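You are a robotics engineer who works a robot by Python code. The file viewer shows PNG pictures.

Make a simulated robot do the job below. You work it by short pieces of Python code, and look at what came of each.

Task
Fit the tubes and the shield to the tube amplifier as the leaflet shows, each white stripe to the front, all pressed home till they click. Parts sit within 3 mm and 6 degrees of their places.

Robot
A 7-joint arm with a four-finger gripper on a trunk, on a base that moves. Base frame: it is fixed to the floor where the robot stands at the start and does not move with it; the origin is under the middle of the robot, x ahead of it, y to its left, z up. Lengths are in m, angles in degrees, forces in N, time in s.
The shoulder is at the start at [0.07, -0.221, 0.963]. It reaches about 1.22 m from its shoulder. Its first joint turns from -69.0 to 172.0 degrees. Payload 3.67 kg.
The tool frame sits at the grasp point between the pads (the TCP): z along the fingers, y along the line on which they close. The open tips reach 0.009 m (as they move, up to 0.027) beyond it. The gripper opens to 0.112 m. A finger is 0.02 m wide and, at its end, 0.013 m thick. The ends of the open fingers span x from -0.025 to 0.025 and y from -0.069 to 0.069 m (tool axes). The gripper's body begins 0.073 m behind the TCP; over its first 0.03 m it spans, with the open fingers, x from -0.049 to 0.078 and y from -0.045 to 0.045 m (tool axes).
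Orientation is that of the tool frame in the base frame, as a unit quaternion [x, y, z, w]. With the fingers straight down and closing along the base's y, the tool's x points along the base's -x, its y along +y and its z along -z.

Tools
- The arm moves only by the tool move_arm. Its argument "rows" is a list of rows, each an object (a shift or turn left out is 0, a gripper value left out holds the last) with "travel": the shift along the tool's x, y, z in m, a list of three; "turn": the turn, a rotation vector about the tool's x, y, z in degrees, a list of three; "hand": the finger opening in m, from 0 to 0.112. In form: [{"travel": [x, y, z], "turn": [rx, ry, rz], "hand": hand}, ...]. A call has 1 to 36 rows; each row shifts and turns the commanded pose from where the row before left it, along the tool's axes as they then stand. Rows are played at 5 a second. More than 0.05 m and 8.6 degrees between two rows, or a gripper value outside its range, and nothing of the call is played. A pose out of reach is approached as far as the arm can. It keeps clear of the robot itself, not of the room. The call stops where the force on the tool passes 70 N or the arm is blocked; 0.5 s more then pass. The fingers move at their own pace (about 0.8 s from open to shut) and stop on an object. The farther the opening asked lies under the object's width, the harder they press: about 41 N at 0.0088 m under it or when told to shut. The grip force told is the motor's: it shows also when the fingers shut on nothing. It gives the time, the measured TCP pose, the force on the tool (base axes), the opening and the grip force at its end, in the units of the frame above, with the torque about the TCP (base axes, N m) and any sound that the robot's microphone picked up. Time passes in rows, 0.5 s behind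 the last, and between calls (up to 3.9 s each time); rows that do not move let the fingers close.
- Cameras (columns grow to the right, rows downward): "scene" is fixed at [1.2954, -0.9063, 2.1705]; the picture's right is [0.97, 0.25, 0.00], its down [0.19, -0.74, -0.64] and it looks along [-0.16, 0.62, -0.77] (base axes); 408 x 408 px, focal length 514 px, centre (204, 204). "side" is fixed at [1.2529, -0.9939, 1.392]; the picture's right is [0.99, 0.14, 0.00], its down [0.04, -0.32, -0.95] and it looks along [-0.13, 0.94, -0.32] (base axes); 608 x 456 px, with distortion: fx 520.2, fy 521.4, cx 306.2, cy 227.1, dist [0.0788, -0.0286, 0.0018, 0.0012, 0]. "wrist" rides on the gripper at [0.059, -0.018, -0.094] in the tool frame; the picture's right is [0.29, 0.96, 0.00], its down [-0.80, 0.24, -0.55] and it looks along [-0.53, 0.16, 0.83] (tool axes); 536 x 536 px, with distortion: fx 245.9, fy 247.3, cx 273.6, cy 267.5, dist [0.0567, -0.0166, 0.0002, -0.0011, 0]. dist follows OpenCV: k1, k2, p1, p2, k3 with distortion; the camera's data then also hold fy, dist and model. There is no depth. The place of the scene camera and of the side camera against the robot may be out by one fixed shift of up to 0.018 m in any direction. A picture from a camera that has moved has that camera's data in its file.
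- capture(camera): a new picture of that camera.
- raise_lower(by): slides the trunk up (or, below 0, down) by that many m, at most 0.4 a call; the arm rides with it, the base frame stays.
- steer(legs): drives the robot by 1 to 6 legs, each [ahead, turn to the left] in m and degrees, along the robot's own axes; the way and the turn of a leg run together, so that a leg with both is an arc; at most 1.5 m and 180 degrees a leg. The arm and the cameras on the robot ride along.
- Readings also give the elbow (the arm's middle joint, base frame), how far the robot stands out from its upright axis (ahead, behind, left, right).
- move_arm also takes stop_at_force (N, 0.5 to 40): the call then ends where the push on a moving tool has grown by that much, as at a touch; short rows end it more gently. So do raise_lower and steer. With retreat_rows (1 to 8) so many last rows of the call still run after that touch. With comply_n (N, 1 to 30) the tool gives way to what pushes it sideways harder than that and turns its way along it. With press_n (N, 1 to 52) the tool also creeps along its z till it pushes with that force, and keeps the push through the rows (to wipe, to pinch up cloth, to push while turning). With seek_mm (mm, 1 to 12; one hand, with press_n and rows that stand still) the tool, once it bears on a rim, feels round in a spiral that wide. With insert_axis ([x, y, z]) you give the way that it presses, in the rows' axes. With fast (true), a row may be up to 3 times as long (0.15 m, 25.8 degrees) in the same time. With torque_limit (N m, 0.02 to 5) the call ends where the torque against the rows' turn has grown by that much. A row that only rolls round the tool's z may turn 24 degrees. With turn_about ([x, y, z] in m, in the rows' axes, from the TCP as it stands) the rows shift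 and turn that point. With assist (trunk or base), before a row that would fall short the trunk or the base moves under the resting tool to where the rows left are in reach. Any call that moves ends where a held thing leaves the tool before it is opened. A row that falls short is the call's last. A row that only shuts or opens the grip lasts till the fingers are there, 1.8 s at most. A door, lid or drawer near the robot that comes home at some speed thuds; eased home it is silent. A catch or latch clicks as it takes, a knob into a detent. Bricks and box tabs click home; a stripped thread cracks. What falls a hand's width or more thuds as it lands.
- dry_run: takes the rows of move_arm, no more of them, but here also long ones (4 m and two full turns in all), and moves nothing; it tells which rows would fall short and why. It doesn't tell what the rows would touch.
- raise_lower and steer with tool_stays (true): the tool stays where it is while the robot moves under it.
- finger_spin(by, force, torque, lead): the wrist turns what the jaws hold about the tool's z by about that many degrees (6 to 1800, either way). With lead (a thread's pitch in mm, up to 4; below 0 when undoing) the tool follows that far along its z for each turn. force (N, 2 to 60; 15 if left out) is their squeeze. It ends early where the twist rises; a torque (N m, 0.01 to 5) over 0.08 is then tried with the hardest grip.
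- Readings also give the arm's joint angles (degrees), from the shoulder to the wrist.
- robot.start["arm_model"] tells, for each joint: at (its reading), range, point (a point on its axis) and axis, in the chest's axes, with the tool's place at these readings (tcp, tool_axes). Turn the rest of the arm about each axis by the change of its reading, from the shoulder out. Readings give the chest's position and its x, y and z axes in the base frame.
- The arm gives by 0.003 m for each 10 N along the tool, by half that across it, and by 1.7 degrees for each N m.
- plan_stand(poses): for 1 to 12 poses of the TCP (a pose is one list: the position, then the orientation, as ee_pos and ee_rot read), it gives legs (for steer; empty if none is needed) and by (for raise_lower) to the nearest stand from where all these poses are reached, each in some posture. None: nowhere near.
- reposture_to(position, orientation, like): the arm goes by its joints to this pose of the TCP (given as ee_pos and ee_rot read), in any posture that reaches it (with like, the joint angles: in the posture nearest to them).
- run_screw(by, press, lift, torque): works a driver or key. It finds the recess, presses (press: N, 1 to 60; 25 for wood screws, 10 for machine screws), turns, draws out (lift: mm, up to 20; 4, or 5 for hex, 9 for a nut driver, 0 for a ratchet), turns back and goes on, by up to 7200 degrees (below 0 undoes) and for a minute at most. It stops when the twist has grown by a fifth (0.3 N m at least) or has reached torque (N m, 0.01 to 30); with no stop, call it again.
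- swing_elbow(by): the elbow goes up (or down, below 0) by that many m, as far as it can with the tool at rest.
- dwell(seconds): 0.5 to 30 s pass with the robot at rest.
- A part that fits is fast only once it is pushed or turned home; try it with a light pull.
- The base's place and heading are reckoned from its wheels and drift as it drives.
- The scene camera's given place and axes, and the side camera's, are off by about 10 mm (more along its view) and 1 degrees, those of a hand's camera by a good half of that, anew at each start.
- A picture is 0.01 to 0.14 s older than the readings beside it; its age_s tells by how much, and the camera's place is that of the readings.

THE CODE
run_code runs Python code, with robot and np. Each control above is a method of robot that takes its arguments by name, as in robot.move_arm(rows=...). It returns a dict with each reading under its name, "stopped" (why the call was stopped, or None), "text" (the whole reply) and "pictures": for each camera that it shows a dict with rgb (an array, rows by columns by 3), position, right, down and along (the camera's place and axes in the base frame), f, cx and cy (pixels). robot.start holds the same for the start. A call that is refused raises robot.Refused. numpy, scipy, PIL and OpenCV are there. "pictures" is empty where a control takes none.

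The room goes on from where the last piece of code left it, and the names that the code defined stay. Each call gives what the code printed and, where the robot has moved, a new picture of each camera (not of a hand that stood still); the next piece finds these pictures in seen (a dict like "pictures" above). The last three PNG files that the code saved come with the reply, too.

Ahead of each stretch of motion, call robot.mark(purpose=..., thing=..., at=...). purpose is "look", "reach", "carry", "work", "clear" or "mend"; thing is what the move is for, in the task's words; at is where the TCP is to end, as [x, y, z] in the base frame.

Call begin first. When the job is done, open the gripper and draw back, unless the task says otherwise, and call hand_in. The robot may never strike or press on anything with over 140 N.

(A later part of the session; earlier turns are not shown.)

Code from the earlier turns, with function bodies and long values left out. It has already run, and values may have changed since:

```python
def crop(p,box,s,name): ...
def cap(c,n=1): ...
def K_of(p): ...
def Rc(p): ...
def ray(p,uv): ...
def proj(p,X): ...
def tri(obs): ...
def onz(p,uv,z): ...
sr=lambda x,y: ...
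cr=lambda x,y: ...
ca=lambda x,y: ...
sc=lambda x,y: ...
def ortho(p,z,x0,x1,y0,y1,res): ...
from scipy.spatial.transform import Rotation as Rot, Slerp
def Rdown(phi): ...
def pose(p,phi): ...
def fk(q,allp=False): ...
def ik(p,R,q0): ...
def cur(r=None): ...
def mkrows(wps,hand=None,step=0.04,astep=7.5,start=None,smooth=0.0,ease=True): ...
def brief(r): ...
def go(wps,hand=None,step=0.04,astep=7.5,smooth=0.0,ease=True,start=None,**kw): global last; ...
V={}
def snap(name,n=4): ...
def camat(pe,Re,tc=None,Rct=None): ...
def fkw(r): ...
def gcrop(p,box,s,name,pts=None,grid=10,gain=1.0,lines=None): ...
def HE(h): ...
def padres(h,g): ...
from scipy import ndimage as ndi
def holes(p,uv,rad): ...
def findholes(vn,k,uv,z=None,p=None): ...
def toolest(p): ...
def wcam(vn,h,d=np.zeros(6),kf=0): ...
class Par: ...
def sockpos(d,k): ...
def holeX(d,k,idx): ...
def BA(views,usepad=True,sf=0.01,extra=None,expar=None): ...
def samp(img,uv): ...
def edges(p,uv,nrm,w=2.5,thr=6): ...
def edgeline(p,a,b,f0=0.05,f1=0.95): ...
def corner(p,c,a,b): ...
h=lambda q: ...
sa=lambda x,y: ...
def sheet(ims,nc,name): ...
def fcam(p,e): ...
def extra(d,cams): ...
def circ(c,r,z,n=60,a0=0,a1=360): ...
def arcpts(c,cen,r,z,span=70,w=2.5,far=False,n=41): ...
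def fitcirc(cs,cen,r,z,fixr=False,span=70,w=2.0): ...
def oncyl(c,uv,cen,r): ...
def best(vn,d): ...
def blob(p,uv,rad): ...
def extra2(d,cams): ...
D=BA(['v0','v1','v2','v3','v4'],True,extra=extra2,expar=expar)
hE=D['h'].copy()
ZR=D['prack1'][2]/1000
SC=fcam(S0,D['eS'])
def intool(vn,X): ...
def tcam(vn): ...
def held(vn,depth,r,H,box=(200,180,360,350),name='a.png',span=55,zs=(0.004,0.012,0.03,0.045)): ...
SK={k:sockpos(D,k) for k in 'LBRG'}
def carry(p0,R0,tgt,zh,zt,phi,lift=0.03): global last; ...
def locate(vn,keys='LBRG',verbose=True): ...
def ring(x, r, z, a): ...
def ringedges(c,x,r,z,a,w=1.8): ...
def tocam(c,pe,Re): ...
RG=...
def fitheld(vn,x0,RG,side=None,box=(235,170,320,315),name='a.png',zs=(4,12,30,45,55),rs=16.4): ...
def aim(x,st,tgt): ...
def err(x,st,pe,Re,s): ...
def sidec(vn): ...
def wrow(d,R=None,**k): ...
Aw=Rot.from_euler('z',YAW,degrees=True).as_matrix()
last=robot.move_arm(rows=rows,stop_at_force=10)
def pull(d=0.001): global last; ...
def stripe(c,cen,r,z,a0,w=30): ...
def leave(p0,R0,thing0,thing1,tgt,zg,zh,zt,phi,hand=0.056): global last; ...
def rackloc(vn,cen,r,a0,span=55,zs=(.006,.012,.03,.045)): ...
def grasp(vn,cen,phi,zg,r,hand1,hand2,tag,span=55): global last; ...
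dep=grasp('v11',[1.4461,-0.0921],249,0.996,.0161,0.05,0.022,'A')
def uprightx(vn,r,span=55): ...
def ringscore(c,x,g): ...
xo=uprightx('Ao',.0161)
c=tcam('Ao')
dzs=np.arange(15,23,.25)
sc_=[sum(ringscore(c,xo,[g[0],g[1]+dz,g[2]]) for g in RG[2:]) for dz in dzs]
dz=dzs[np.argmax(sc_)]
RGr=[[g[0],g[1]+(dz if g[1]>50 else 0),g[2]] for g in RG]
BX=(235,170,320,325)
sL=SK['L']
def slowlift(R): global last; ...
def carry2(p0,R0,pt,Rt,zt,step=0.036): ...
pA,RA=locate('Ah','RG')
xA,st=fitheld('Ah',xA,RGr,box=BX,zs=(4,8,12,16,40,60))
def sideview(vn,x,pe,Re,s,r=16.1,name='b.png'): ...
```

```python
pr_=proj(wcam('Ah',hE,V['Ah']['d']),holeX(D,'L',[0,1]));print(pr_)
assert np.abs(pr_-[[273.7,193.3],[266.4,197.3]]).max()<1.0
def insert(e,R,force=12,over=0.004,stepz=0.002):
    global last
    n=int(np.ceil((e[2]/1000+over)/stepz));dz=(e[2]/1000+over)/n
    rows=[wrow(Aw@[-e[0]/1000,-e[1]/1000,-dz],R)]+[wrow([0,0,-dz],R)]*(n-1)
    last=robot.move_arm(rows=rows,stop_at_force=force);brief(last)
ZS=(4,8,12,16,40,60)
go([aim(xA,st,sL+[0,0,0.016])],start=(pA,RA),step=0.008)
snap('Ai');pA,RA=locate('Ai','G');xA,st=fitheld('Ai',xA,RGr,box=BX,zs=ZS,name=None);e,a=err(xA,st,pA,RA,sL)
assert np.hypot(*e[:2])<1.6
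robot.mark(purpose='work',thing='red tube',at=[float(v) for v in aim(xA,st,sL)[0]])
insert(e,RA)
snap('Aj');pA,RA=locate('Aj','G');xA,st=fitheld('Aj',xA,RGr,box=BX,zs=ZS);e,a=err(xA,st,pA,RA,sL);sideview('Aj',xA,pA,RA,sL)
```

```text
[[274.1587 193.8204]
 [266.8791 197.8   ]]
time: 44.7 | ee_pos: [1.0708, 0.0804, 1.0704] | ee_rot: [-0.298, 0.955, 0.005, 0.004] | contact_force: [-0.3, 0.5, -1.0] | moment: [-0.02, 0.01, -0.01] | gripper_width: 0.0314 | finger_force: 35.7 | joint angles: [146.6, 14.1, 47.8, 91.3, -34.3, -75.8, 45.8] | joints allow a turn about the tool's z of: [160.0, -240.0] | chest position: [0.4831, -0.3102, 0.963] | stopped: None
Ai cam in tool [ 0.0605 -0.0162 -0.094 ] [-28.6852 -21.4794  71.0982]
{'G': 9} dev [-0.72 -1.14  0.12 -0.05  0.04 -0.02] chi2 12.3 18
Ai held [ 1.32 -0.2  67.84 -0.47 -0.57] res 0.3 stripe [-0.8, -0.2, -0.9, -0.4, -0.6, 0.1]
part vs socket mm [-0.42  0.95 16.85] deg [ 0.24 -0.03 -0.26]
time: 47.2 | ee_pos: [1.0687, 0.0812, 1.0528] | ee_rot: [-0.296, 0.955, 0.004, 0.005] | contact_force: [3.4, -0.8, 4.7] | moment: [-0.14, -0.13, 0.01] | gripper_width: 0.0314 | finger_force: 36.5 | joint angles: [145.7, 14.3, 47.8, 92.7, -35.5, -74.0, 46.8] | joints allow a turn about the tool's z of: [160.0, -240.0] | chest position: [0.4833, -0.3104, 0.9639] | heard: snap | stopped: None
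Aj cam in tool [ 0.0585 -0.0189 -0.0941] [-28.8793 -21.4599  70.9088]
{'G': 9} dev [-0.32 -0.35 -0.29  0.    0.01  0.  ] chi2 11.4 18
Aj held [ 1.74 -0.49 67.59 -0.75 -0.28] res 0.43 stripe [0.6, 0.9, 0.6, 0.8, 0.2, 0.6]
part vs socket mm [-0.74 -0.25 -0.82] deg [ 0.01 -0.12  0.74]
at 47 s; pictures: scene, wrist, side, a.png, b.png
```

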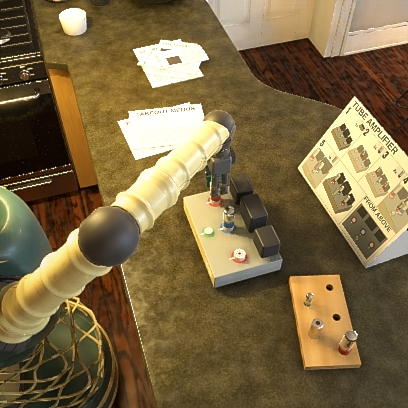

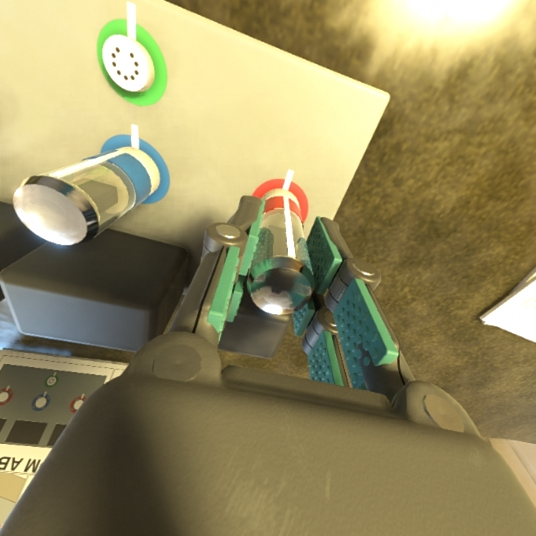

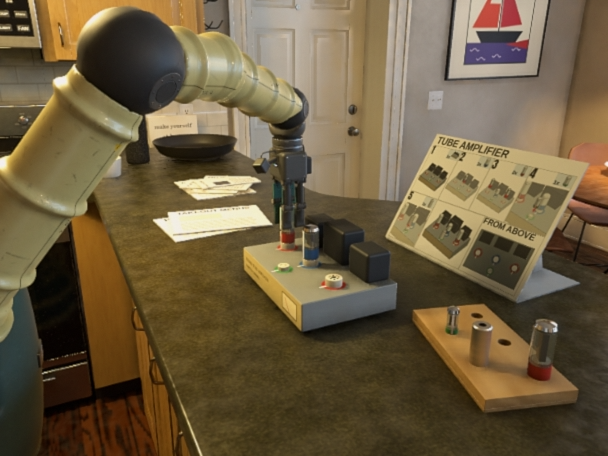

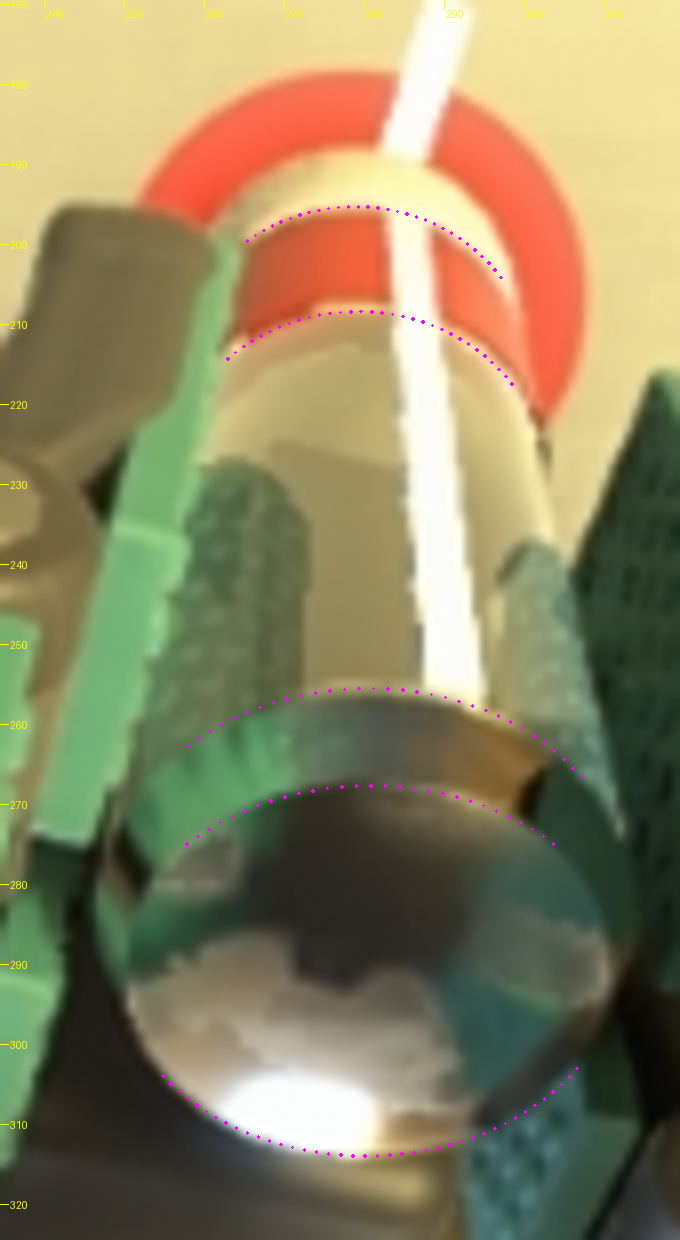

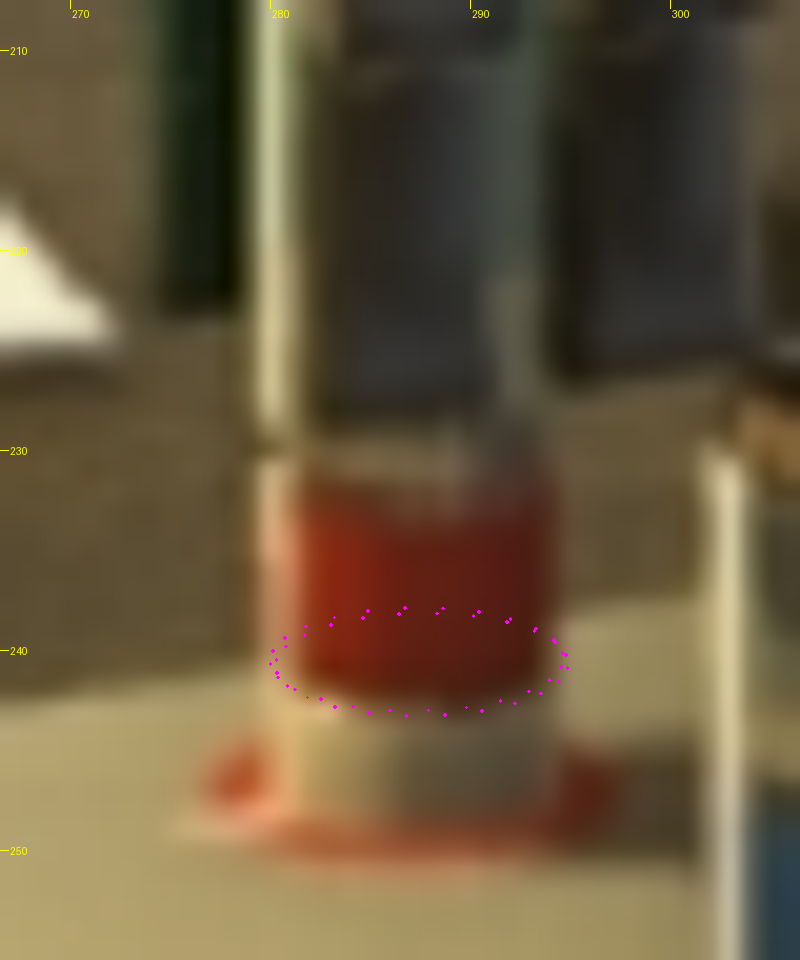

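```python
pull(0.0036)
snap('Ak');pA,RA=locate('Ak','G');xA,st=fitheld('Ak',xA,RGr,box=BX,zs=ZS,name=None);e,a=err(xA,st,pA,RA,sL)
```

```text
time: 48.3 | ee_pos: [1.0688, 0.0812, 1.0528] | ee_rot: [-0.296, 0.955, 0.004, 0.005] | contact_force: [2.1, 0.2, -4.3] | mean force: [2.15, -0.88, -2.79] | moment: [-0.09, -0.16, -0.04] | gripper_width: 0.0314 | finger_force: 36.4 | joint angles: [145.8, 14.3, 47.8, 92.7, -35.4, -74.0, 46.8] | joints allow a turn about the tool's z of: [160.0, -240.0] | chest position: [0.4834, -0.3102, 0.9637] | stopped: None
Ak cam in tool [ 0.0586 -0.0189 -0.0941] [-28.877  -21.4545  70.9109]
{'G': 9} dev [-0.37 -0.33 -0.28  0.    0.02 -0.  ] chi2 11.4 18
Ak held [ 1.82 -0.57 67.57 -0.8  -0.22] res 0.49 stripe [1.1, 1.2, 1.0, 1.0, 0.5, 0.6]
part vs socket mm [-0.67 -0.34 -0.79] deg [-0.06 -0.18  1.14]
at 48 s; pictures: scene, wrist, side
```

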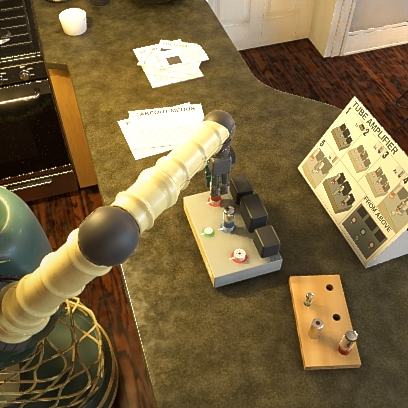

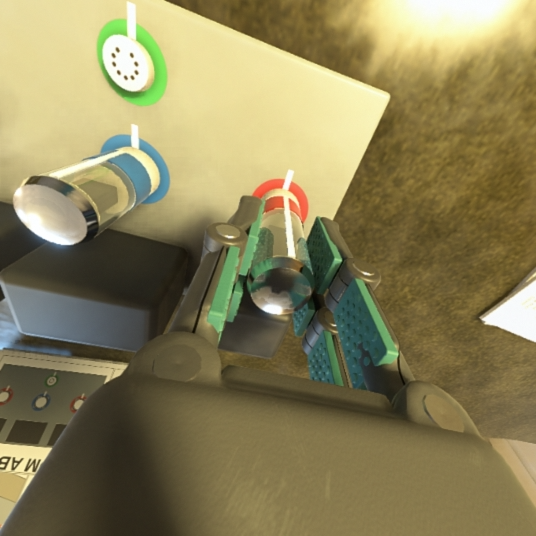

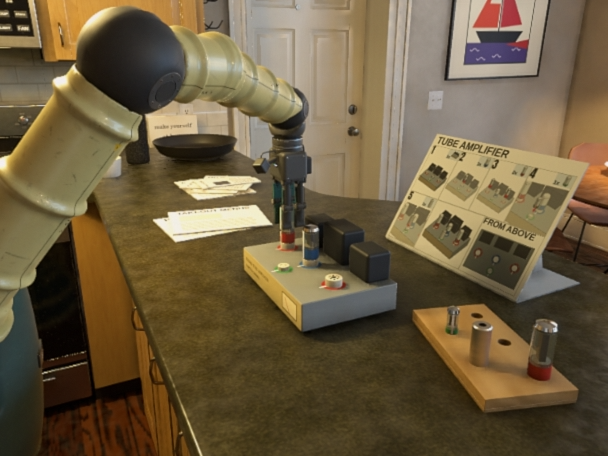

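```python
leave(pA,RA,'red tube','second red tube',[1.505,-0.2647],0.996,1.055,1.14,177.5)
snap('v12');cB1,aB=rackloc('v12',[1.505,-0.2647],.0161,177.5)
```

```text
time: 49.8 | ee_pos: [1.0701, 0.0797, 1.0858] | ee_rot: [-0.296, 0.955, 0.004, 0.005] | contact_force: [-0.1, 0.1, -0.2] | moment: [0.02, 0.0, -0.01] | gripper_width: 0.0556 | finger_force: 0.0 | joint angles: [147.1, 14.1, 48.2, 90.4, -33.9, -76.9, 45.6] | joints allow a turn about the tool's z of: [160.0, -240.0] | chest position: [0.4832, -0.3103, 0.9638] | stopped: None
time: 53.9 | ee_pos: [1.5056, -0.262, 1.0486] | ee_rot: [0.02, 1.0, -0.001, -0.003] | contact_force: [-0.6, -0.8, -0.4] | moment: [-0.02, -0.01, -0.03] | gripper_width: 0.0556 | finger_force: 0.0 | joint angles: [134.5, 32.8, 28.9, 54.7, -42.5, -89.3, 35.6] | joints allow a turn about the tool's z of: [170.0, -210.0] | chest position: [0.4833, -0.3107, 0.9631] | stopped: None
v12 cam in tool [ 0.0607 -0.019  -0.0946] [-28.8939 -21.4064  71.0623]
centre [ 1.5062 -0.2638] 0.07 stripe [179.2, 179.6, 178.5, 178.8] tool [ 1.5048 -0.2626  1.0484] in tool [ -2.2573  -0.8828 119.7194]
at 54 s; pictures: scene, wrist, side, a.png
```

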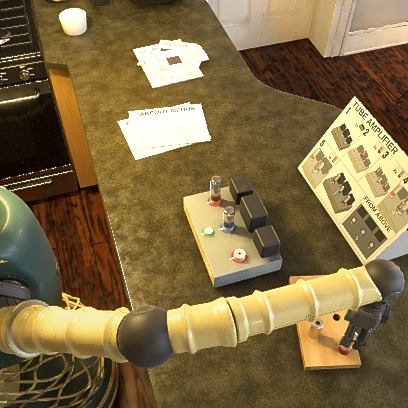

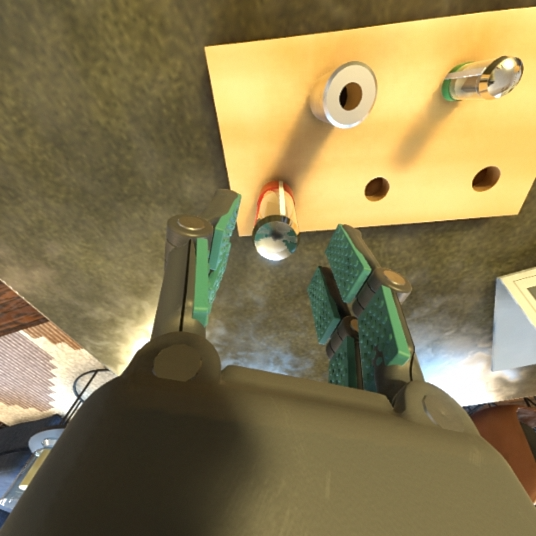

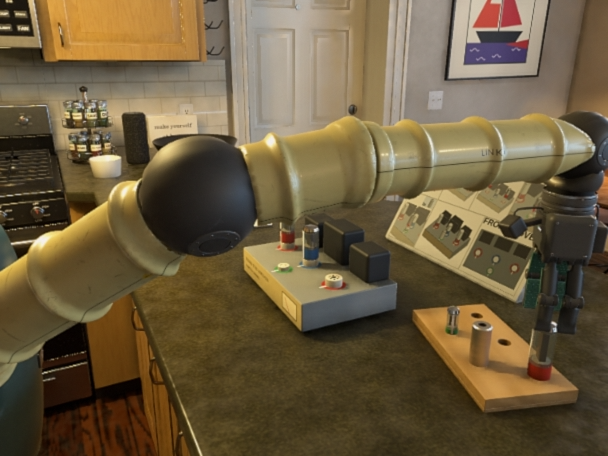

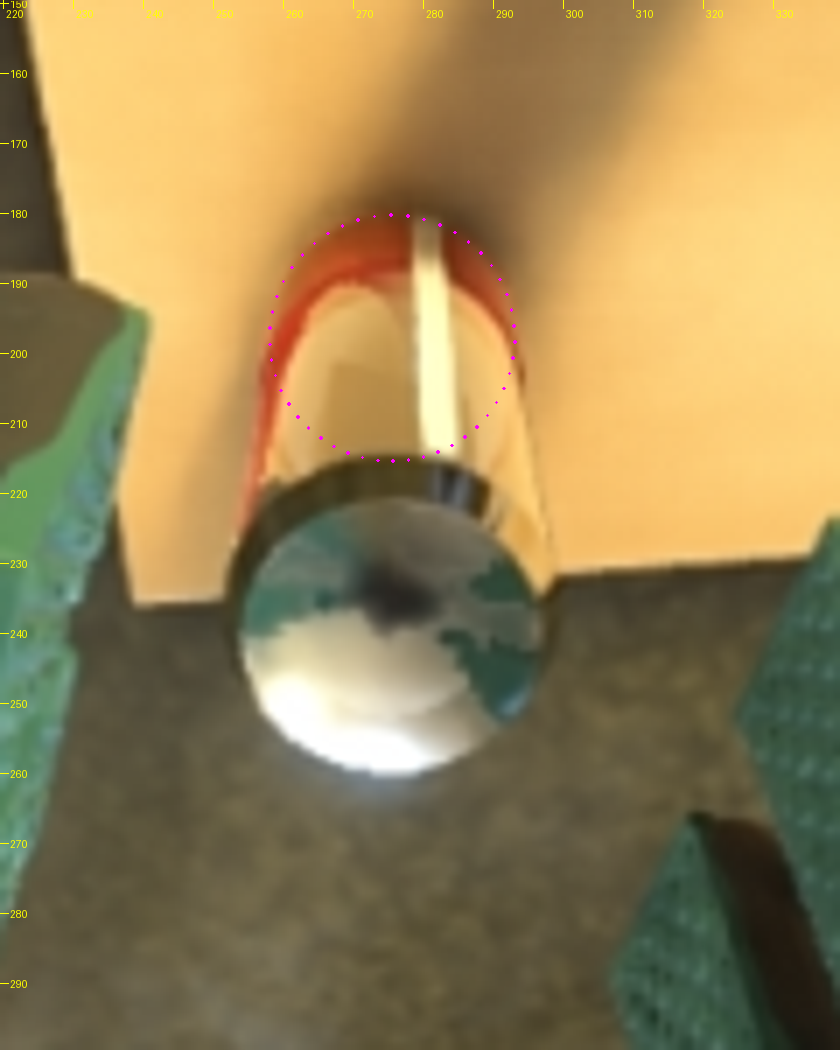

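```python
dep=grasp('v12',[1.5059,-0.2640],178.8,0.996,.0161,0.05,0.022,'B')
if dep:
    xo=uprightx('Bo',.0161);print(xo)
    def fit2(vn,x0,RG_,**k):
        c=tcam(vn);bs=max(((sum(ringscore(c,np.array(x0)+[dx,dy,dz,0,0],g) for g in RG_),dx,dy,dz) for dx in np.arange(-1.5,1.6,.5) for dy in(-.5,0,.5) for dz in(-1.5,0,1.5)))
        return fitheld(vn,np.array(x0)+[*bs[1:],0,0],RG_,**k)
    _pf={}
    def samp(img,uv):
        key=(img.shape,float(img[::37,::41].sum()))
        if key not in _pf:
            if len(_pf)>12:_pf.clear()
            _pf[key]=[ndi.spline_filter(img[...,c].astype(float),3,mode='nearest') for c in range(3)]
        uv=np.asarray(uv,float);return np.stack([ndi.map_coordinates(f,[uv[...,1],uv[...,0]],order=3,mode='nearest',prefilter=False) for f in _pf[key]],-1)
    xB,st=fit2('Bg',[0.3,-0.3,dep*1000,0,0],RGr,box=BX,zs=ZS,name=None)
    sR=SK['R'];robot.mark(purpose='carry',thing='second red tube',at=[float(v) for v in aim(xB,st,sR)[0]])
    slowlift(toolest(V['Bg'])[1]);snap('Bl');xB,st=fitheld('Bl',xB,RGr,box=BX,zs=ZS)
```

```text
time: 55.4 | ee_pos: [1.5047, -0.262, 0.9978] | ee_rot: [0.011, 1.0, 0.001, 0.0] | contact_force: [0.6, 0.7, -0.1] | moment: [0.01, -0.01, 0.04] | gripper_width: 0.0497 | finger_force: 0.0 | joint angles: [133.5, 34.8, 28.8, 59.7, -44.2, -84.1, 36.6] | joints allow a turn about the tool's z of: [180.0, -210.0] | chest position: [0.4833, -0.3109, 0.9638] | stopped: None
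Bo cam in tool [ 0.0602 -0.0178 -0.0932] [-28.8229 -21.5457  71.0427]
offset [ 1.4205 -0.8019  0.    ] 0.06898390879718497 depth 0.06824923278927875
time: 56.8 | ee_pos: [1.5069, -0.2631, 0.9964] | ee_rot: [0.011, 1.0, 0.0, -0.001] | contact_force: [0.2, -1.0, -0.3] | mean force: [0.33, -0.29, 0.08] | moment: [-0.07, -0.02, -0.06] | gripper_width: 0.0301 | finger_force: 32.8 | joint angles: [133.3, 34.7, 28.8, 59.5, -44.1, -84.3, 36.5] | joints allow a turn about the tool's z of: [180.0, -210.0] | chest position: [0.4834, -0.3111, 0.9638] | stopped: None
Bg cam in tool [ 0.0611 -0.0176 -0.0958] [-28.9644 -21.4976  71.1663]
[-1.4969  0.8717 68.247   0.0419 -0.0826]
Bg held [-0.7  -0.28 67.81 -0.06 -0.31] res 0.3 stripe [-26.6, 0.4, 0.4, 0.5, 0.4, 0.1]
time: 58.9 | ee_pos: [1.5061, -0.2638, 1.023] | ee_rot: [0.011, 1.0, 0.001, -0.001] | contact_force: [0.6, -0.5, -1.2] | moment: [-0.01, 0.0, -0.01] | gripper_width: 0.0301 | finger_force: 32.3 | joint angles: [134.2, 34.0, 28.7, 57.6, -43.3, -86.3, 35.6] | joints allow a turn about the tool's z of: [180.0, -210.0] | chest position: [0.4834, -0.311, 0.9638] | stopped: None
Bl cam in tool [ 0.0591 -0.0189 -0.0934] [-28.814  -21.4811  71.0719]
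Bl held [-0.74 -0.04 67.79 -0.03 -0.45] res 0.3 stripe [0.0, -0.4, -0.5, -0.2, 0.0, -0.2]
at 59 s; pictures: scene, wrist, side, a.png
```

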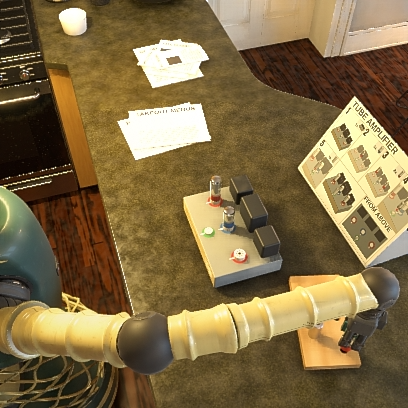

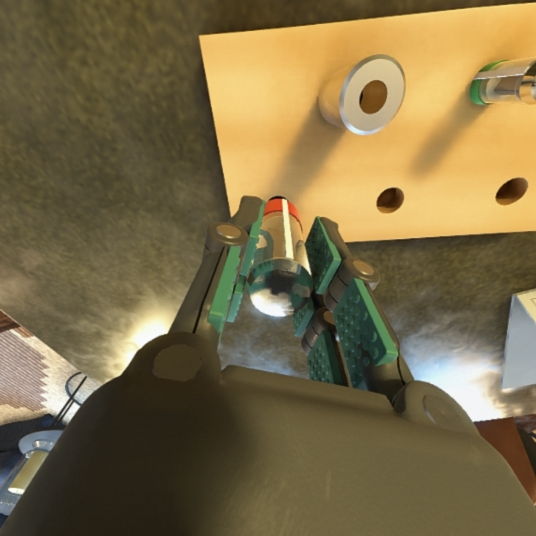

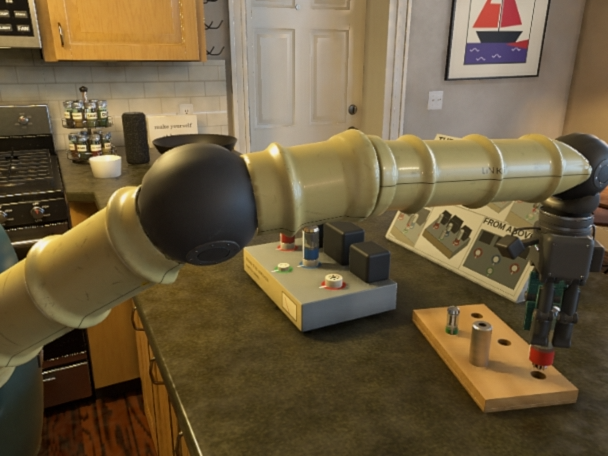

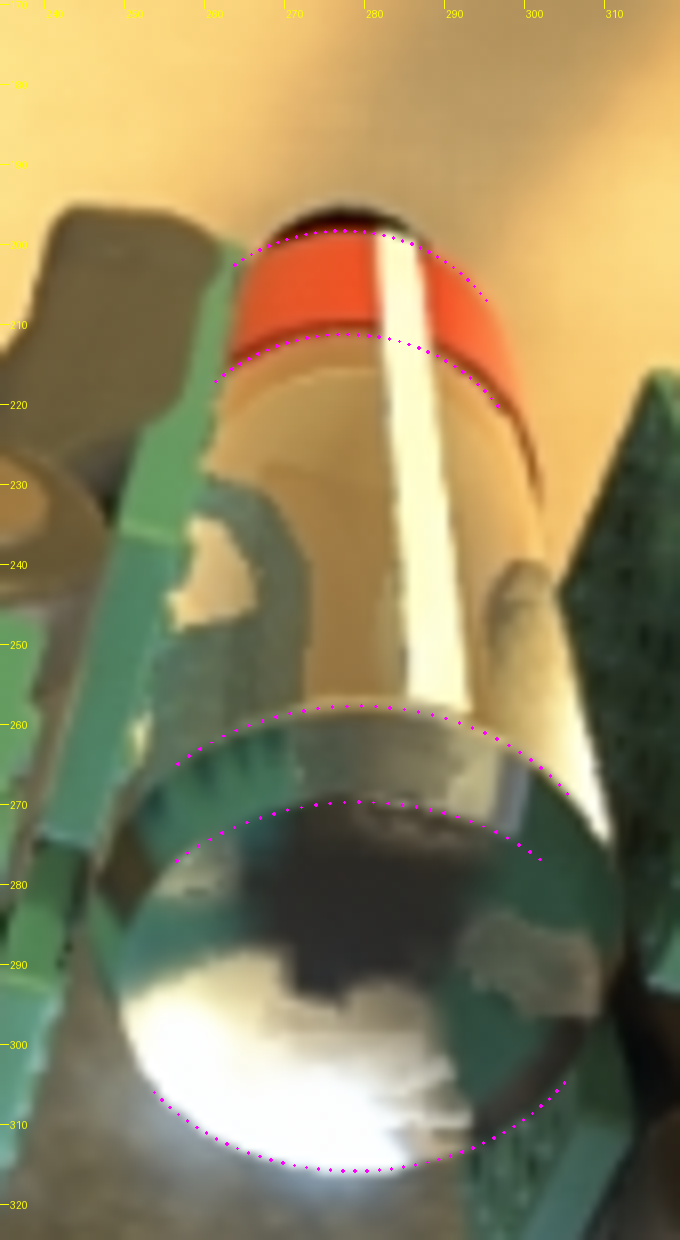

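```python
carry2(*toolest(V['Bl']),*aim(xB,st,sR+[0,0,0.026]),1.145)
snap('Bh');pB,RB=locate('Bh','G');xB,st=fitheld('Bh',xB,RGr,box=BX,zs=ZS);err(xB,st,pB,RB,sR);sideview('Bh',xB,pB,RB,sR)
print(proj(wcam('Bh',hE,V['Bh']['d']),holeX(D,'R',[0,1])),holes(V['Bh'],(272,194),7))
```

```text
time: 63.3 | ee_pos: [1.1852, -0.0956, 1.0758] | ee_rot: [-0.298, 0.955, 0.004, 0.001] | contact_force: [0.3, 0.3, -1.0] | moment: [0.0, 0.01, 0.0] | gripper_width: 0.0301 | finger_force: 32.5 | joint angles: [151.2, 30.8, 39.8, 96.7, -41.4, -79.7, 35.4] | joints allow a turn about the tool's z of: [180.0, -220.0] | chest position: [0.4831, -0.3109, 0.9633] | stopped: None
Bh cam in tool [ 0.06   -0.0175 -0.0937] [-28.938  -21.6064  71.0113]
{'G': 9} dev [-0.45 -0.3   0.   -0.01  0.02  0.01] chi2 1.5 18
Bh held [-0.98 -0.38 68.26 -0.1  -0.34] res 0.3 stripe [0.9, 0.5, 0.4, 0.5, 0.5, 0.2]
part vs socket mm [ 1.46  0.21 21.65] deg [-0.06  0.13  0.8 ]
[[275.9748 200.5021]
 [268.6315 204.3563]] [[276.0484 200.0802]
 [279.79   200.3557]
 [268.7163 201.8305]]
at 63 s; pictures: scene, wrist, side, a.png, b.png
```

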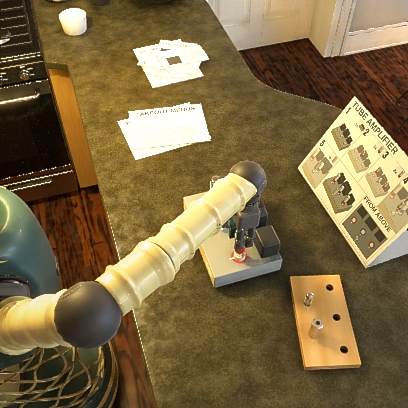

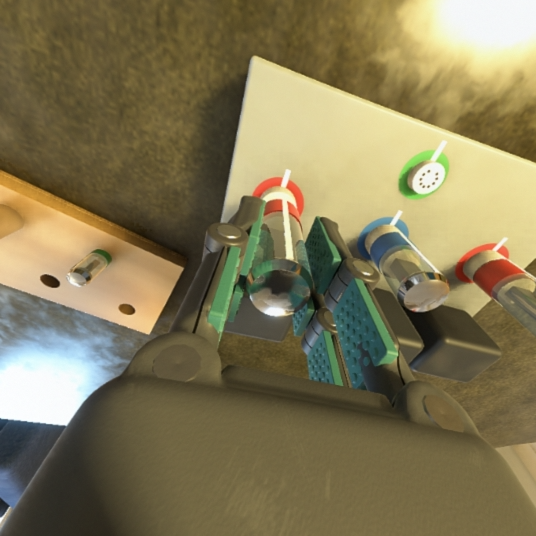

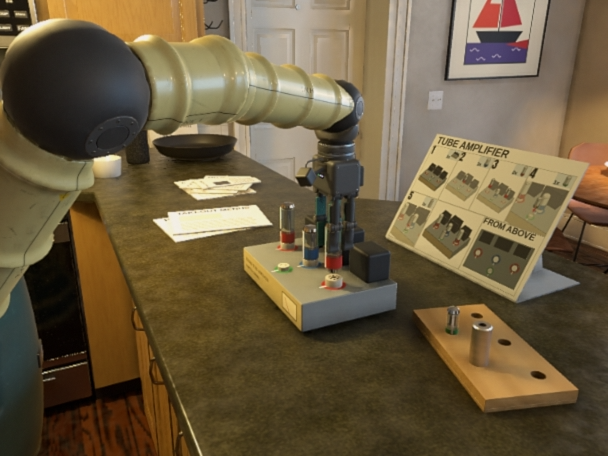

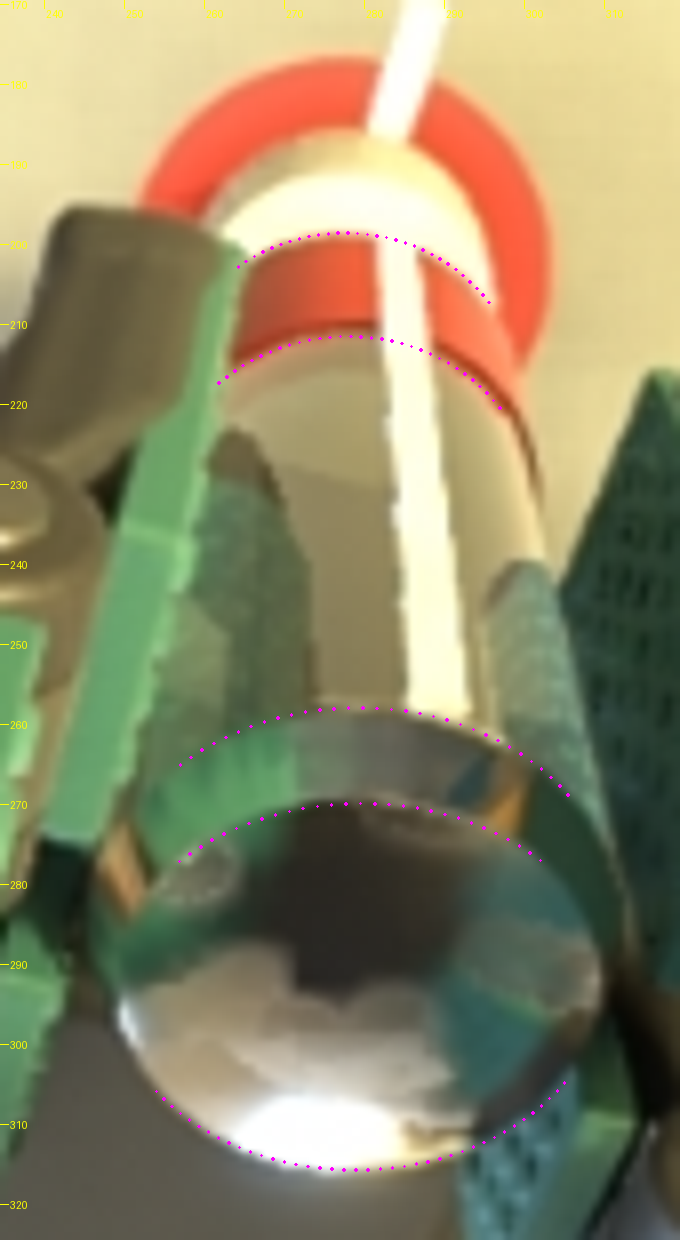

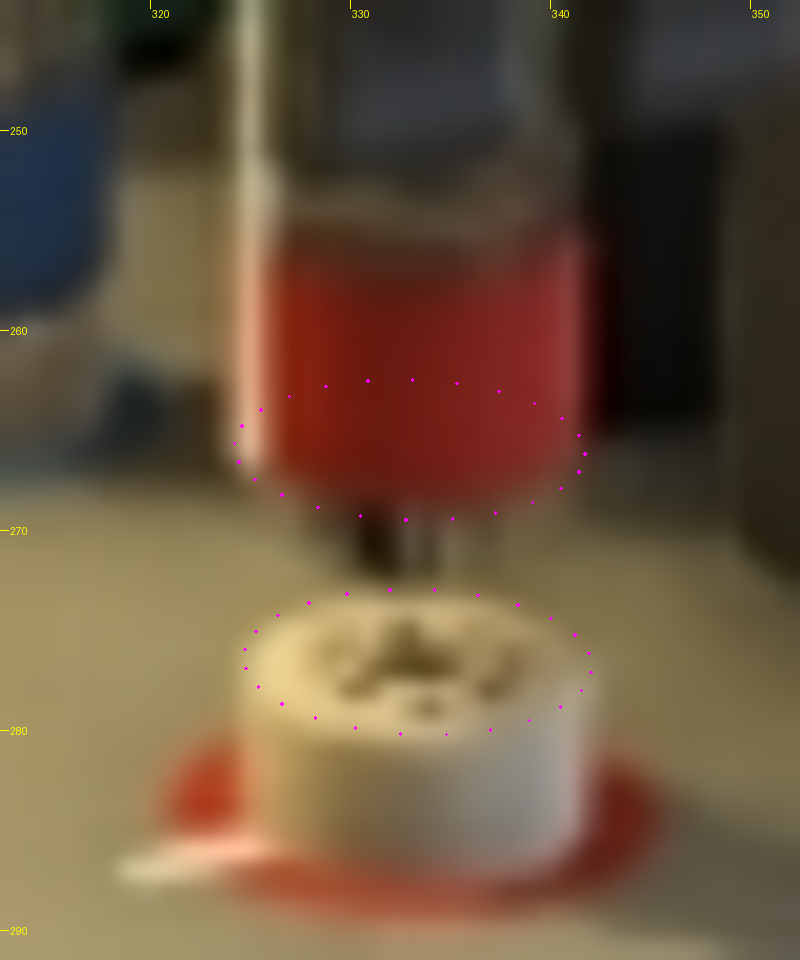

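```python
go([aim(xB,st,sR+Aw@[0.0003,0,0.016])],start=(pB,RB),step=0.008)
snap('Bi');pB,RB=locate('Bi','G');xB,st=fitheld('Bi',xB,RGr,box=BX,zs=ZS,name=None);e,a=err(xB,st,pB,RB,sR)
assert np.hypot(*e[:2])<1.6
robot.mark(purpose='work',thing='second red tube',at=[float(v) for v in aim(xB,st,sR)[0]])
insert(e,RB)
snap('Bj');pB,RB=locate('Bj','G');xB,st=fitheld('Bj',xB,RGr,box=BX,zs=ZS);e,a=err(xB,st,pB,RB,sR);sideview('Bj',xB,pB,RB,sR)
```

```text
time: 64.2 | ee_pos: [1.1863, -0.0945, 1.0717] | ee_rot: [-0.29, 0.957, 0.004, 0.001] | contact_force: [0.3, -0.5, -0.2] | moment: [0.0, 0.02, -0.03] | gripper_width: 0.0301 | finger_force: 32.4 | joint angles: [151.0, 30.6, 39.4, 96.8, -41.4, -79.2, 36.2] | joints allow a turn about the tool's z of: [180.0, -220.0] | chest position: [0.4831, -0.3108, 0.9633] | stopped: None
Bi cam in tool [ 0.0585 -0.0182 -0.0941] [-28.9347 -21.5399  70.8552]
{'G': 9} dev [-1.33 -0.57 -0.25 -0.03  0.04  0.06] chi2 6.5 18
Bi held [-0.96 -0.39 68.33 -0.15 -0.34] res 0.3 stripe [0.9, 0.6, 0.5, 0.5, 0.5, 0.4]
part vs socket mm [ 0.13 -0.01 17.42] deg [-0.05  0.04 -0.01]
time: 66.8 | ee_pos: [1.1861, -0.094, 1.0527] | ee_rot: [-0.291, 0.957, 0.004, 0.002] | contact_force: [2.8, 4.9, 6.1] | moment: [-0.11, -0.06, -0.03] | gripper_width: 0.0301 | finger_force: 32.1 | joint angles: [150.2, 31.0, 39.3, 98.1, -42.4, -77.6, 36.9] | joints allow a turn about the tool's z of: [180.0, -220.0] | chest position: [0.4832, -0.3107, 0.9639] | heard: snap | stopped: None
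Bj cam in tool [ 0.0585 -0.0173 -0.0946] [-28.9716 -21.5706  70.9148]
{'G': 9} dev [-0.51 -0.18 -0.59 -0.01 -0.02  0.01] chi2 7.9 18
Bj held [-0.82 -0.37 68.54 -0.52 -0.43] res 0.4 stripe [1.0, 0.9, 0.5, 0.6, 0.6, 0.0]
part vs socket mm [-0.99 -0.77 -1.87] deg [ 0.08 -0.15  0.12]
at 67 s; pictures: scene, wrist, side, a.png, b.png
```

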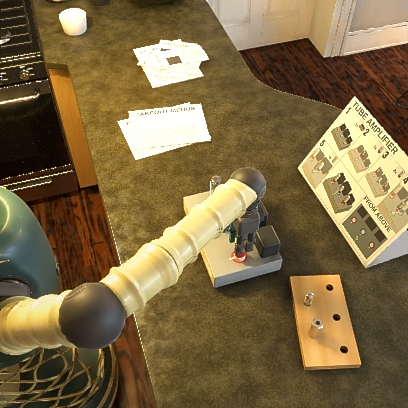

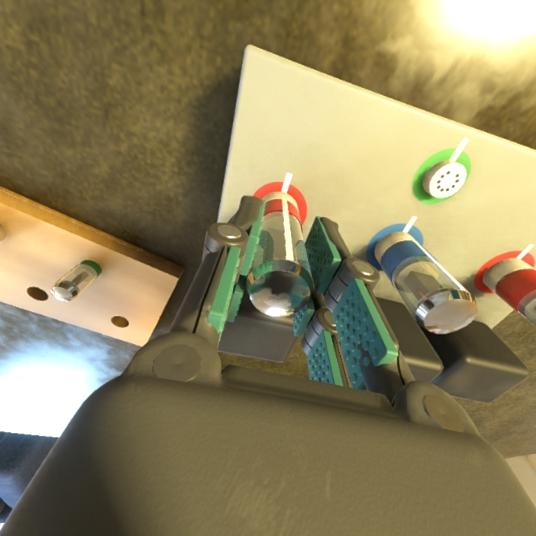

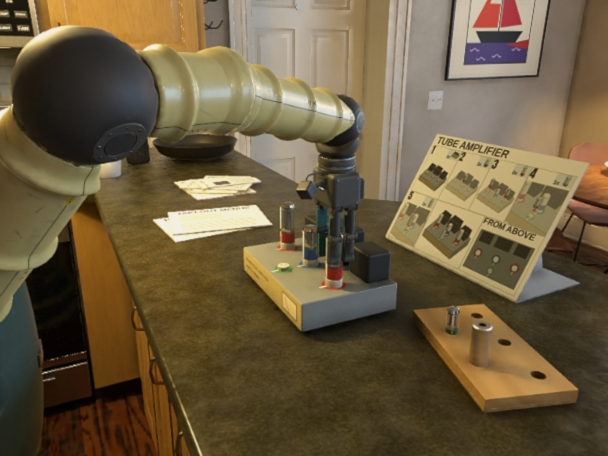

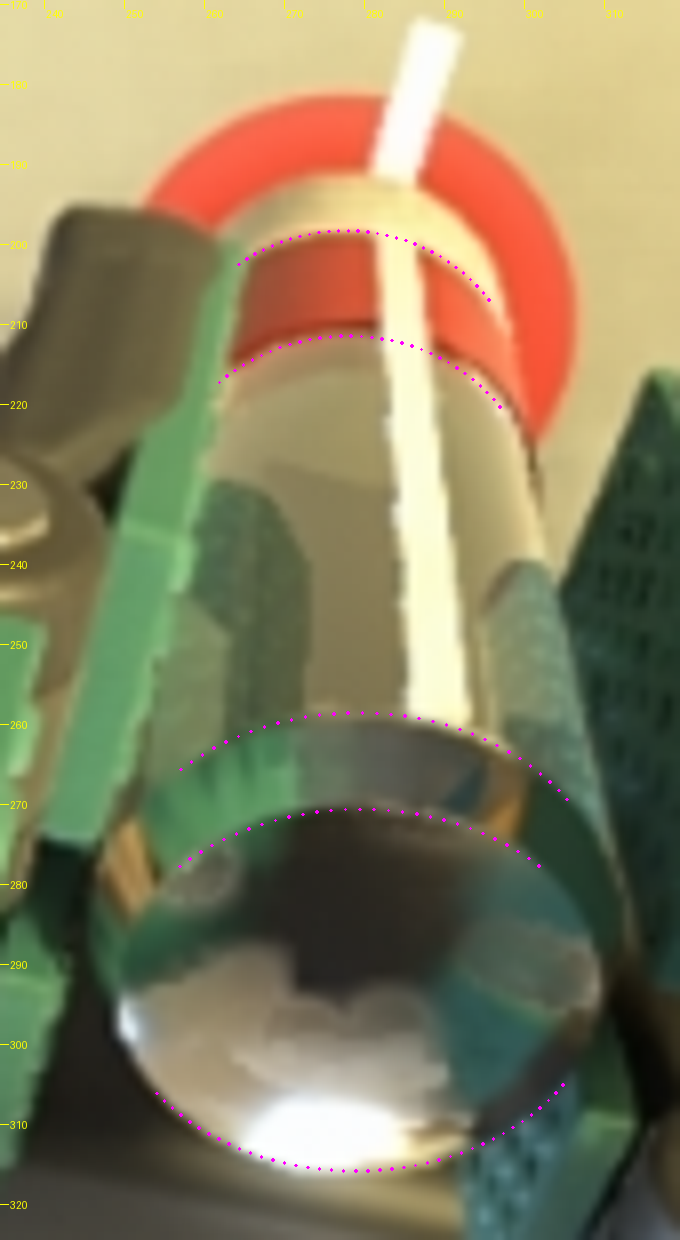

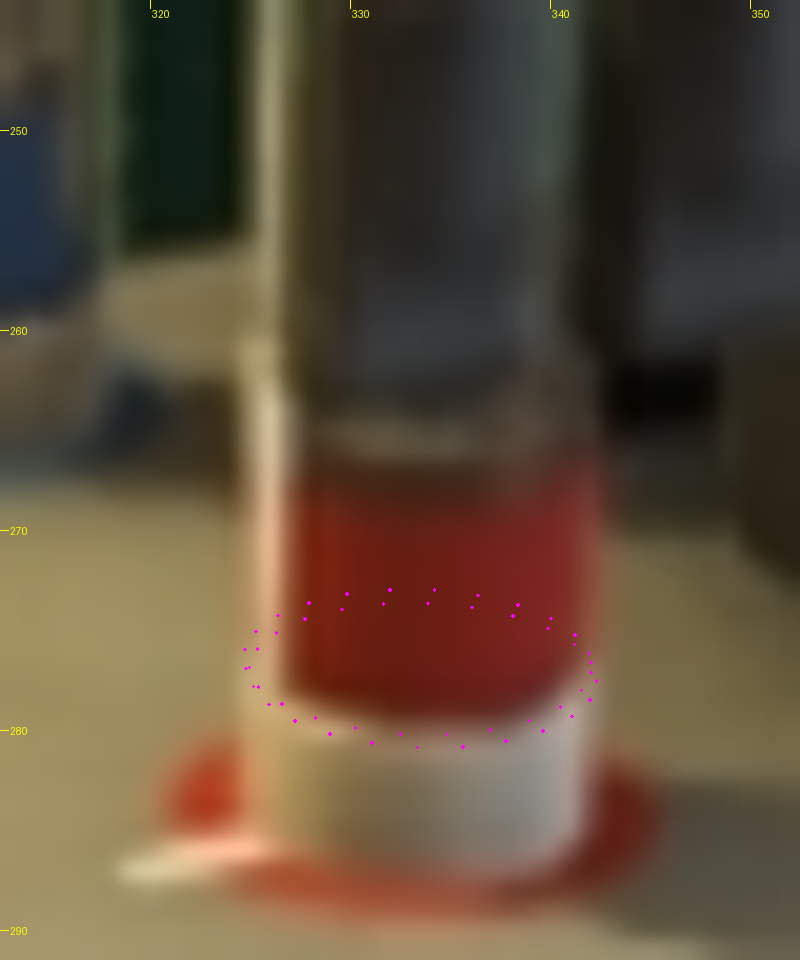

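```python
pull(0.0042)
snap('Bk');pB,RB=locate('Bk','G');xB,st=fitheld('Bk',xB,RGr,box=BX,zs=ZS,name=None);e,a=err(xB,st,pB,RB,sR)
cs=[wcam(v,hE) for v in('v4','v5','v11','Ao','Al','v12','Bl','Bh')]
cG,rG,e=fitcirc(cs,[1.3942,-0.160],.010,ZR,span=70,w=3);print(cG,rG,e)
ims=[]
for c in cs+[SC]:
    u,v=proj(c,[cG[0],cG[1],ZR+.027])[0].astype(int)
    ims.append(gcrop(c,(u-45,v-40,u+45,v+40),5,None,np.vstack([proj(c,circ(cG,rG,z,25)) for z in (ZR,ZR+.043)]+[proj(c,circ(cG,rG,ZR+z,1,265,265)) for z in np.arange(0,.04,.005)]),20))
sheet(ims,3,'a.png')
cGs=fitcirc([SC],cG,rG,ZR,True)[0];print(cGs,[stripe(SC,cGs,rG+.0003,ZR+z,265,25) for z in(.003,.01,.02,.03)])
```

```text
time: 67.8 | ee_pos: [1.1861, -0.0939, 1.0527] | ee_rot: [-0.291, 0.957, 0.004, 0.002] | contact_force: [1.7, 2.8, -3.1] | mean force: [1.52, 2.58, -3.15] | moment: [0.02, -0.08, 0.02] | gripper_width: 0.0301 | finger_force: 32.5 | joint angles: [150.3, 30.9, 39.2, 98.1, -42.3, -77.6, 36.8] | joints allow a turn about the tool's z of: [180.0, -220.0] | chest position: [0.4837, -0.3107, 0.9637] | stopped: None
Bk cam in tool [ 0.0586 -0.0174 -0.0946] [-28.957  -21.5519  70.922 ]
{'G': 9} dev [-0.32 -0.36 -0.32 -0.02 -0.01  0.  ] chi2 6.0 18
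Bk held [-0.85 -0.28 68.5  -0.48 -0.49] res 0.4 stripe [0.8, 0.6, 0.1, 0.4, 0.5, 0.0]
part vs socket mm [-1.06 -0.46 -1.56] deg [ 0.13 -0.13 -0.04]
[ 1.3939 -0.1594] 0.009324754286906305 0.683152827525963
[ 1.3946 -0.1602] [264.2, 263.6, 263.7, 261.7]
at 68 s; pictures: scene, wrist, side, a.png
```

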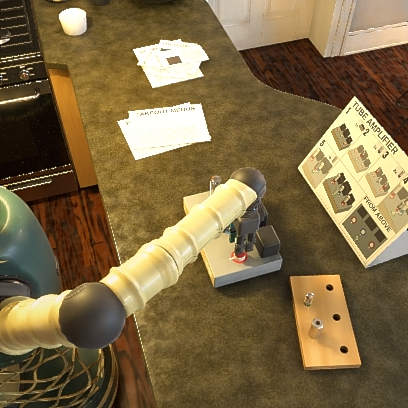

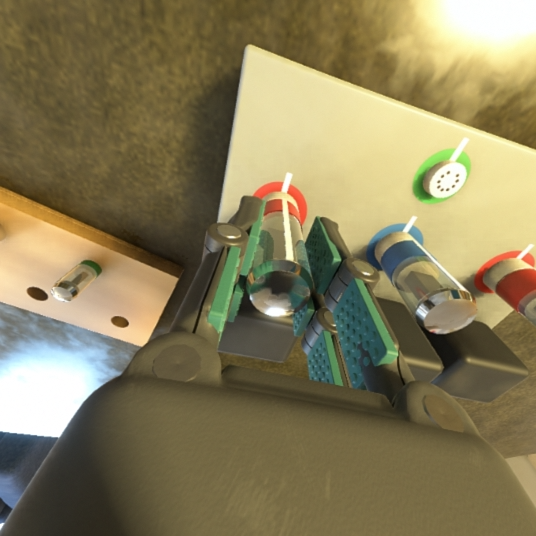

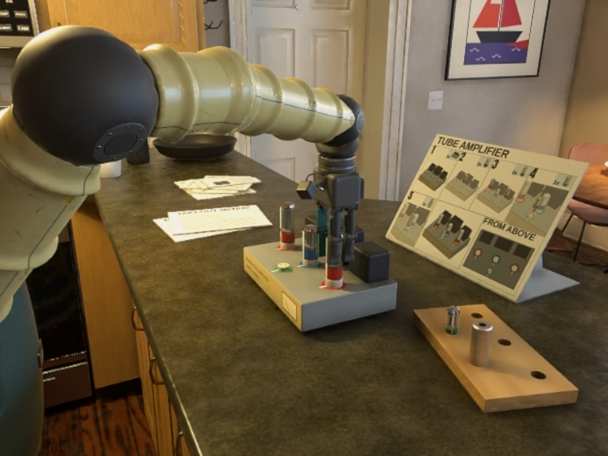

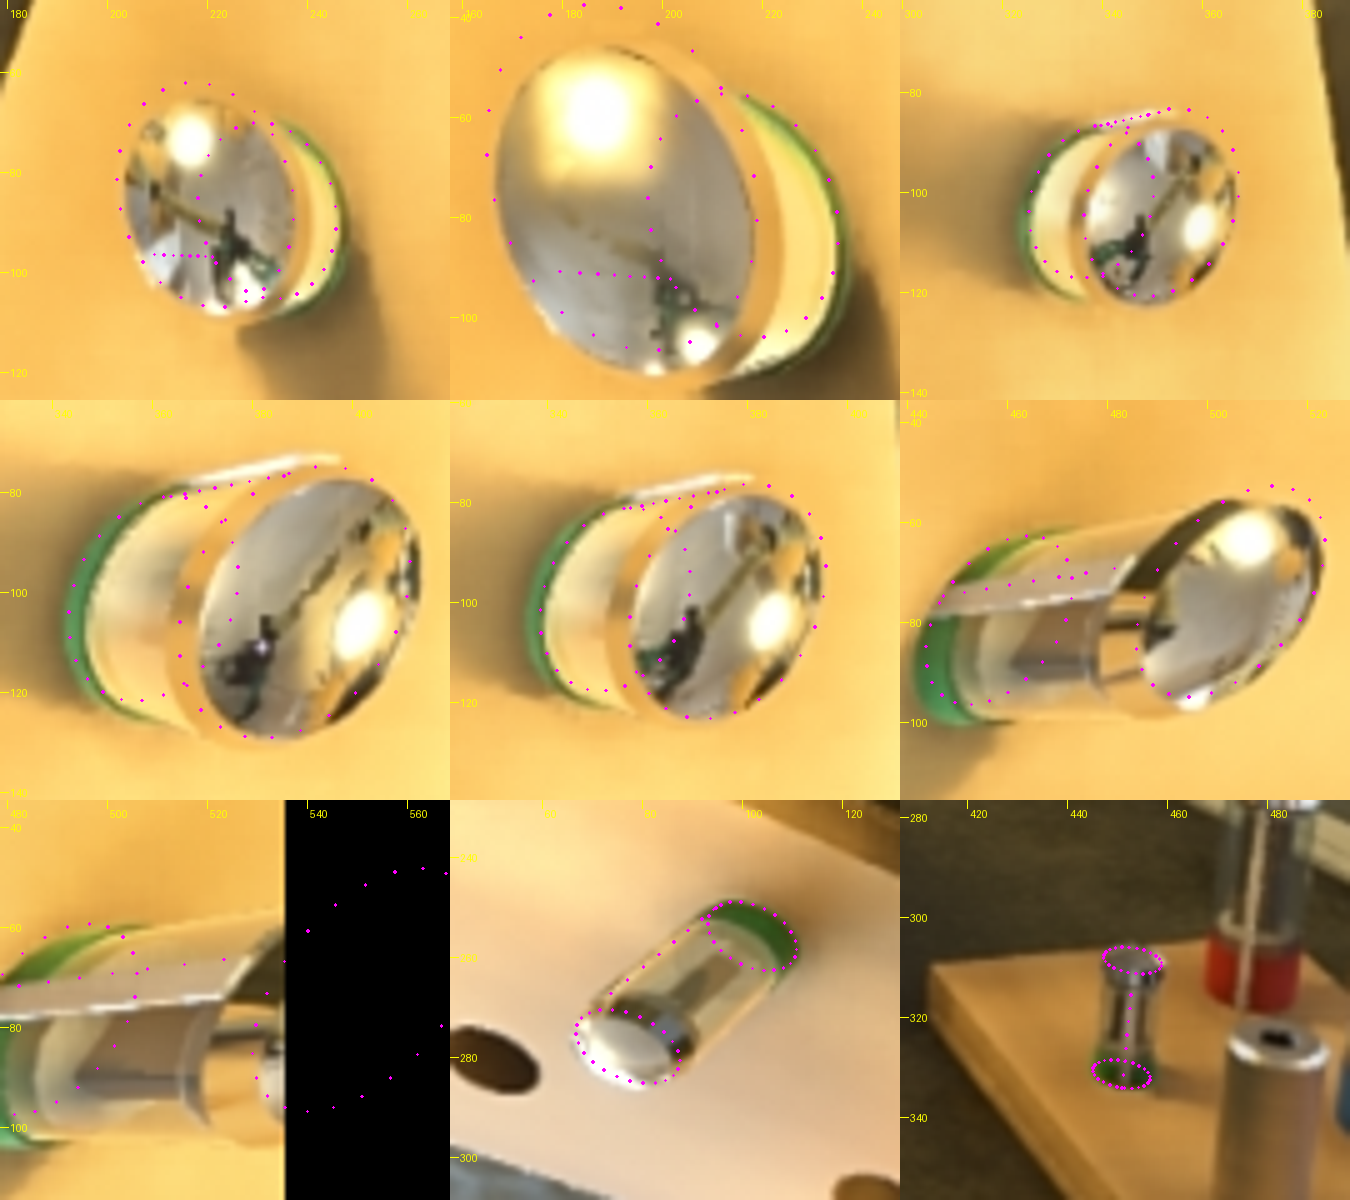

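```python
leave(pB,RB,'second red tube','green tube',[1.3943,-0.160],0.966,1.022,1.135,265,hand=0.05)
snap('v13');cG1,aG=rackloc('v13',[1.3943,-0.160],.0103,265,span=70,zs=(.003,.01,.02,.03))
print(fitcirc([wcam('v13',hE)],cG1,.0103,ZR,span=75))
```

```text
time: 70.0 | ee_pos: [1.187, -0.0936, 1.085] | ee_rot: [-0.291, 0.957, 0.004, 0.002] | contact_force: [-0.5, -0.8, -0.5] | moment: [-0.01, -0.02, 0.02] | gripper_width: 0.0502 | finger_force: 0.2 | joint angles: [151.7, 30.2, 39.5, 95.7, -40.6, -80.3, 35.6] | joints allow a turn about the tool's z of: [180.0, -220.0] | chest position: [0.4836, -0.3109, 0.9638] | stopped: None
time: 73.4 | ee_pos: [1.3915, -0.1608, 1.0211] | ee_rot: [-0.675, 0.738, 0.001, 0.0] | contact_force: [0.6, 0.8, 0.0] | moment: [0.03, 0.0, 0.02] | gripper_width: 0.0502 | finger_force: 0.1 | joint angles: [133.9, 37.6, 46.0, 74.8, -54.3, -87.4, -29.7] | joints allow a turn about the tool's z of: [260.0, -150.0] | chest position: [0.4836, -0.3111, 0.9641] | stopped: None
v13 cam in tool [ 0.0587 -0.0186 -0.0933] [-28.8964 -21.4712  71.0304]
centre [ 1.3935 -0.1587] 0.13 stripe [264.0, 265.8, 272.6, 269.9] tool [ 1.392  -0.1606  1.0202] in tool [-1.9927 -1.5424 91.5877]
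(array([ 1.3935, -0.1609]), np.float64(0.008329548485181488), np.float64(0.09701934326562626))
at 73 s; pictures: scene, wrist, side, a.png
```

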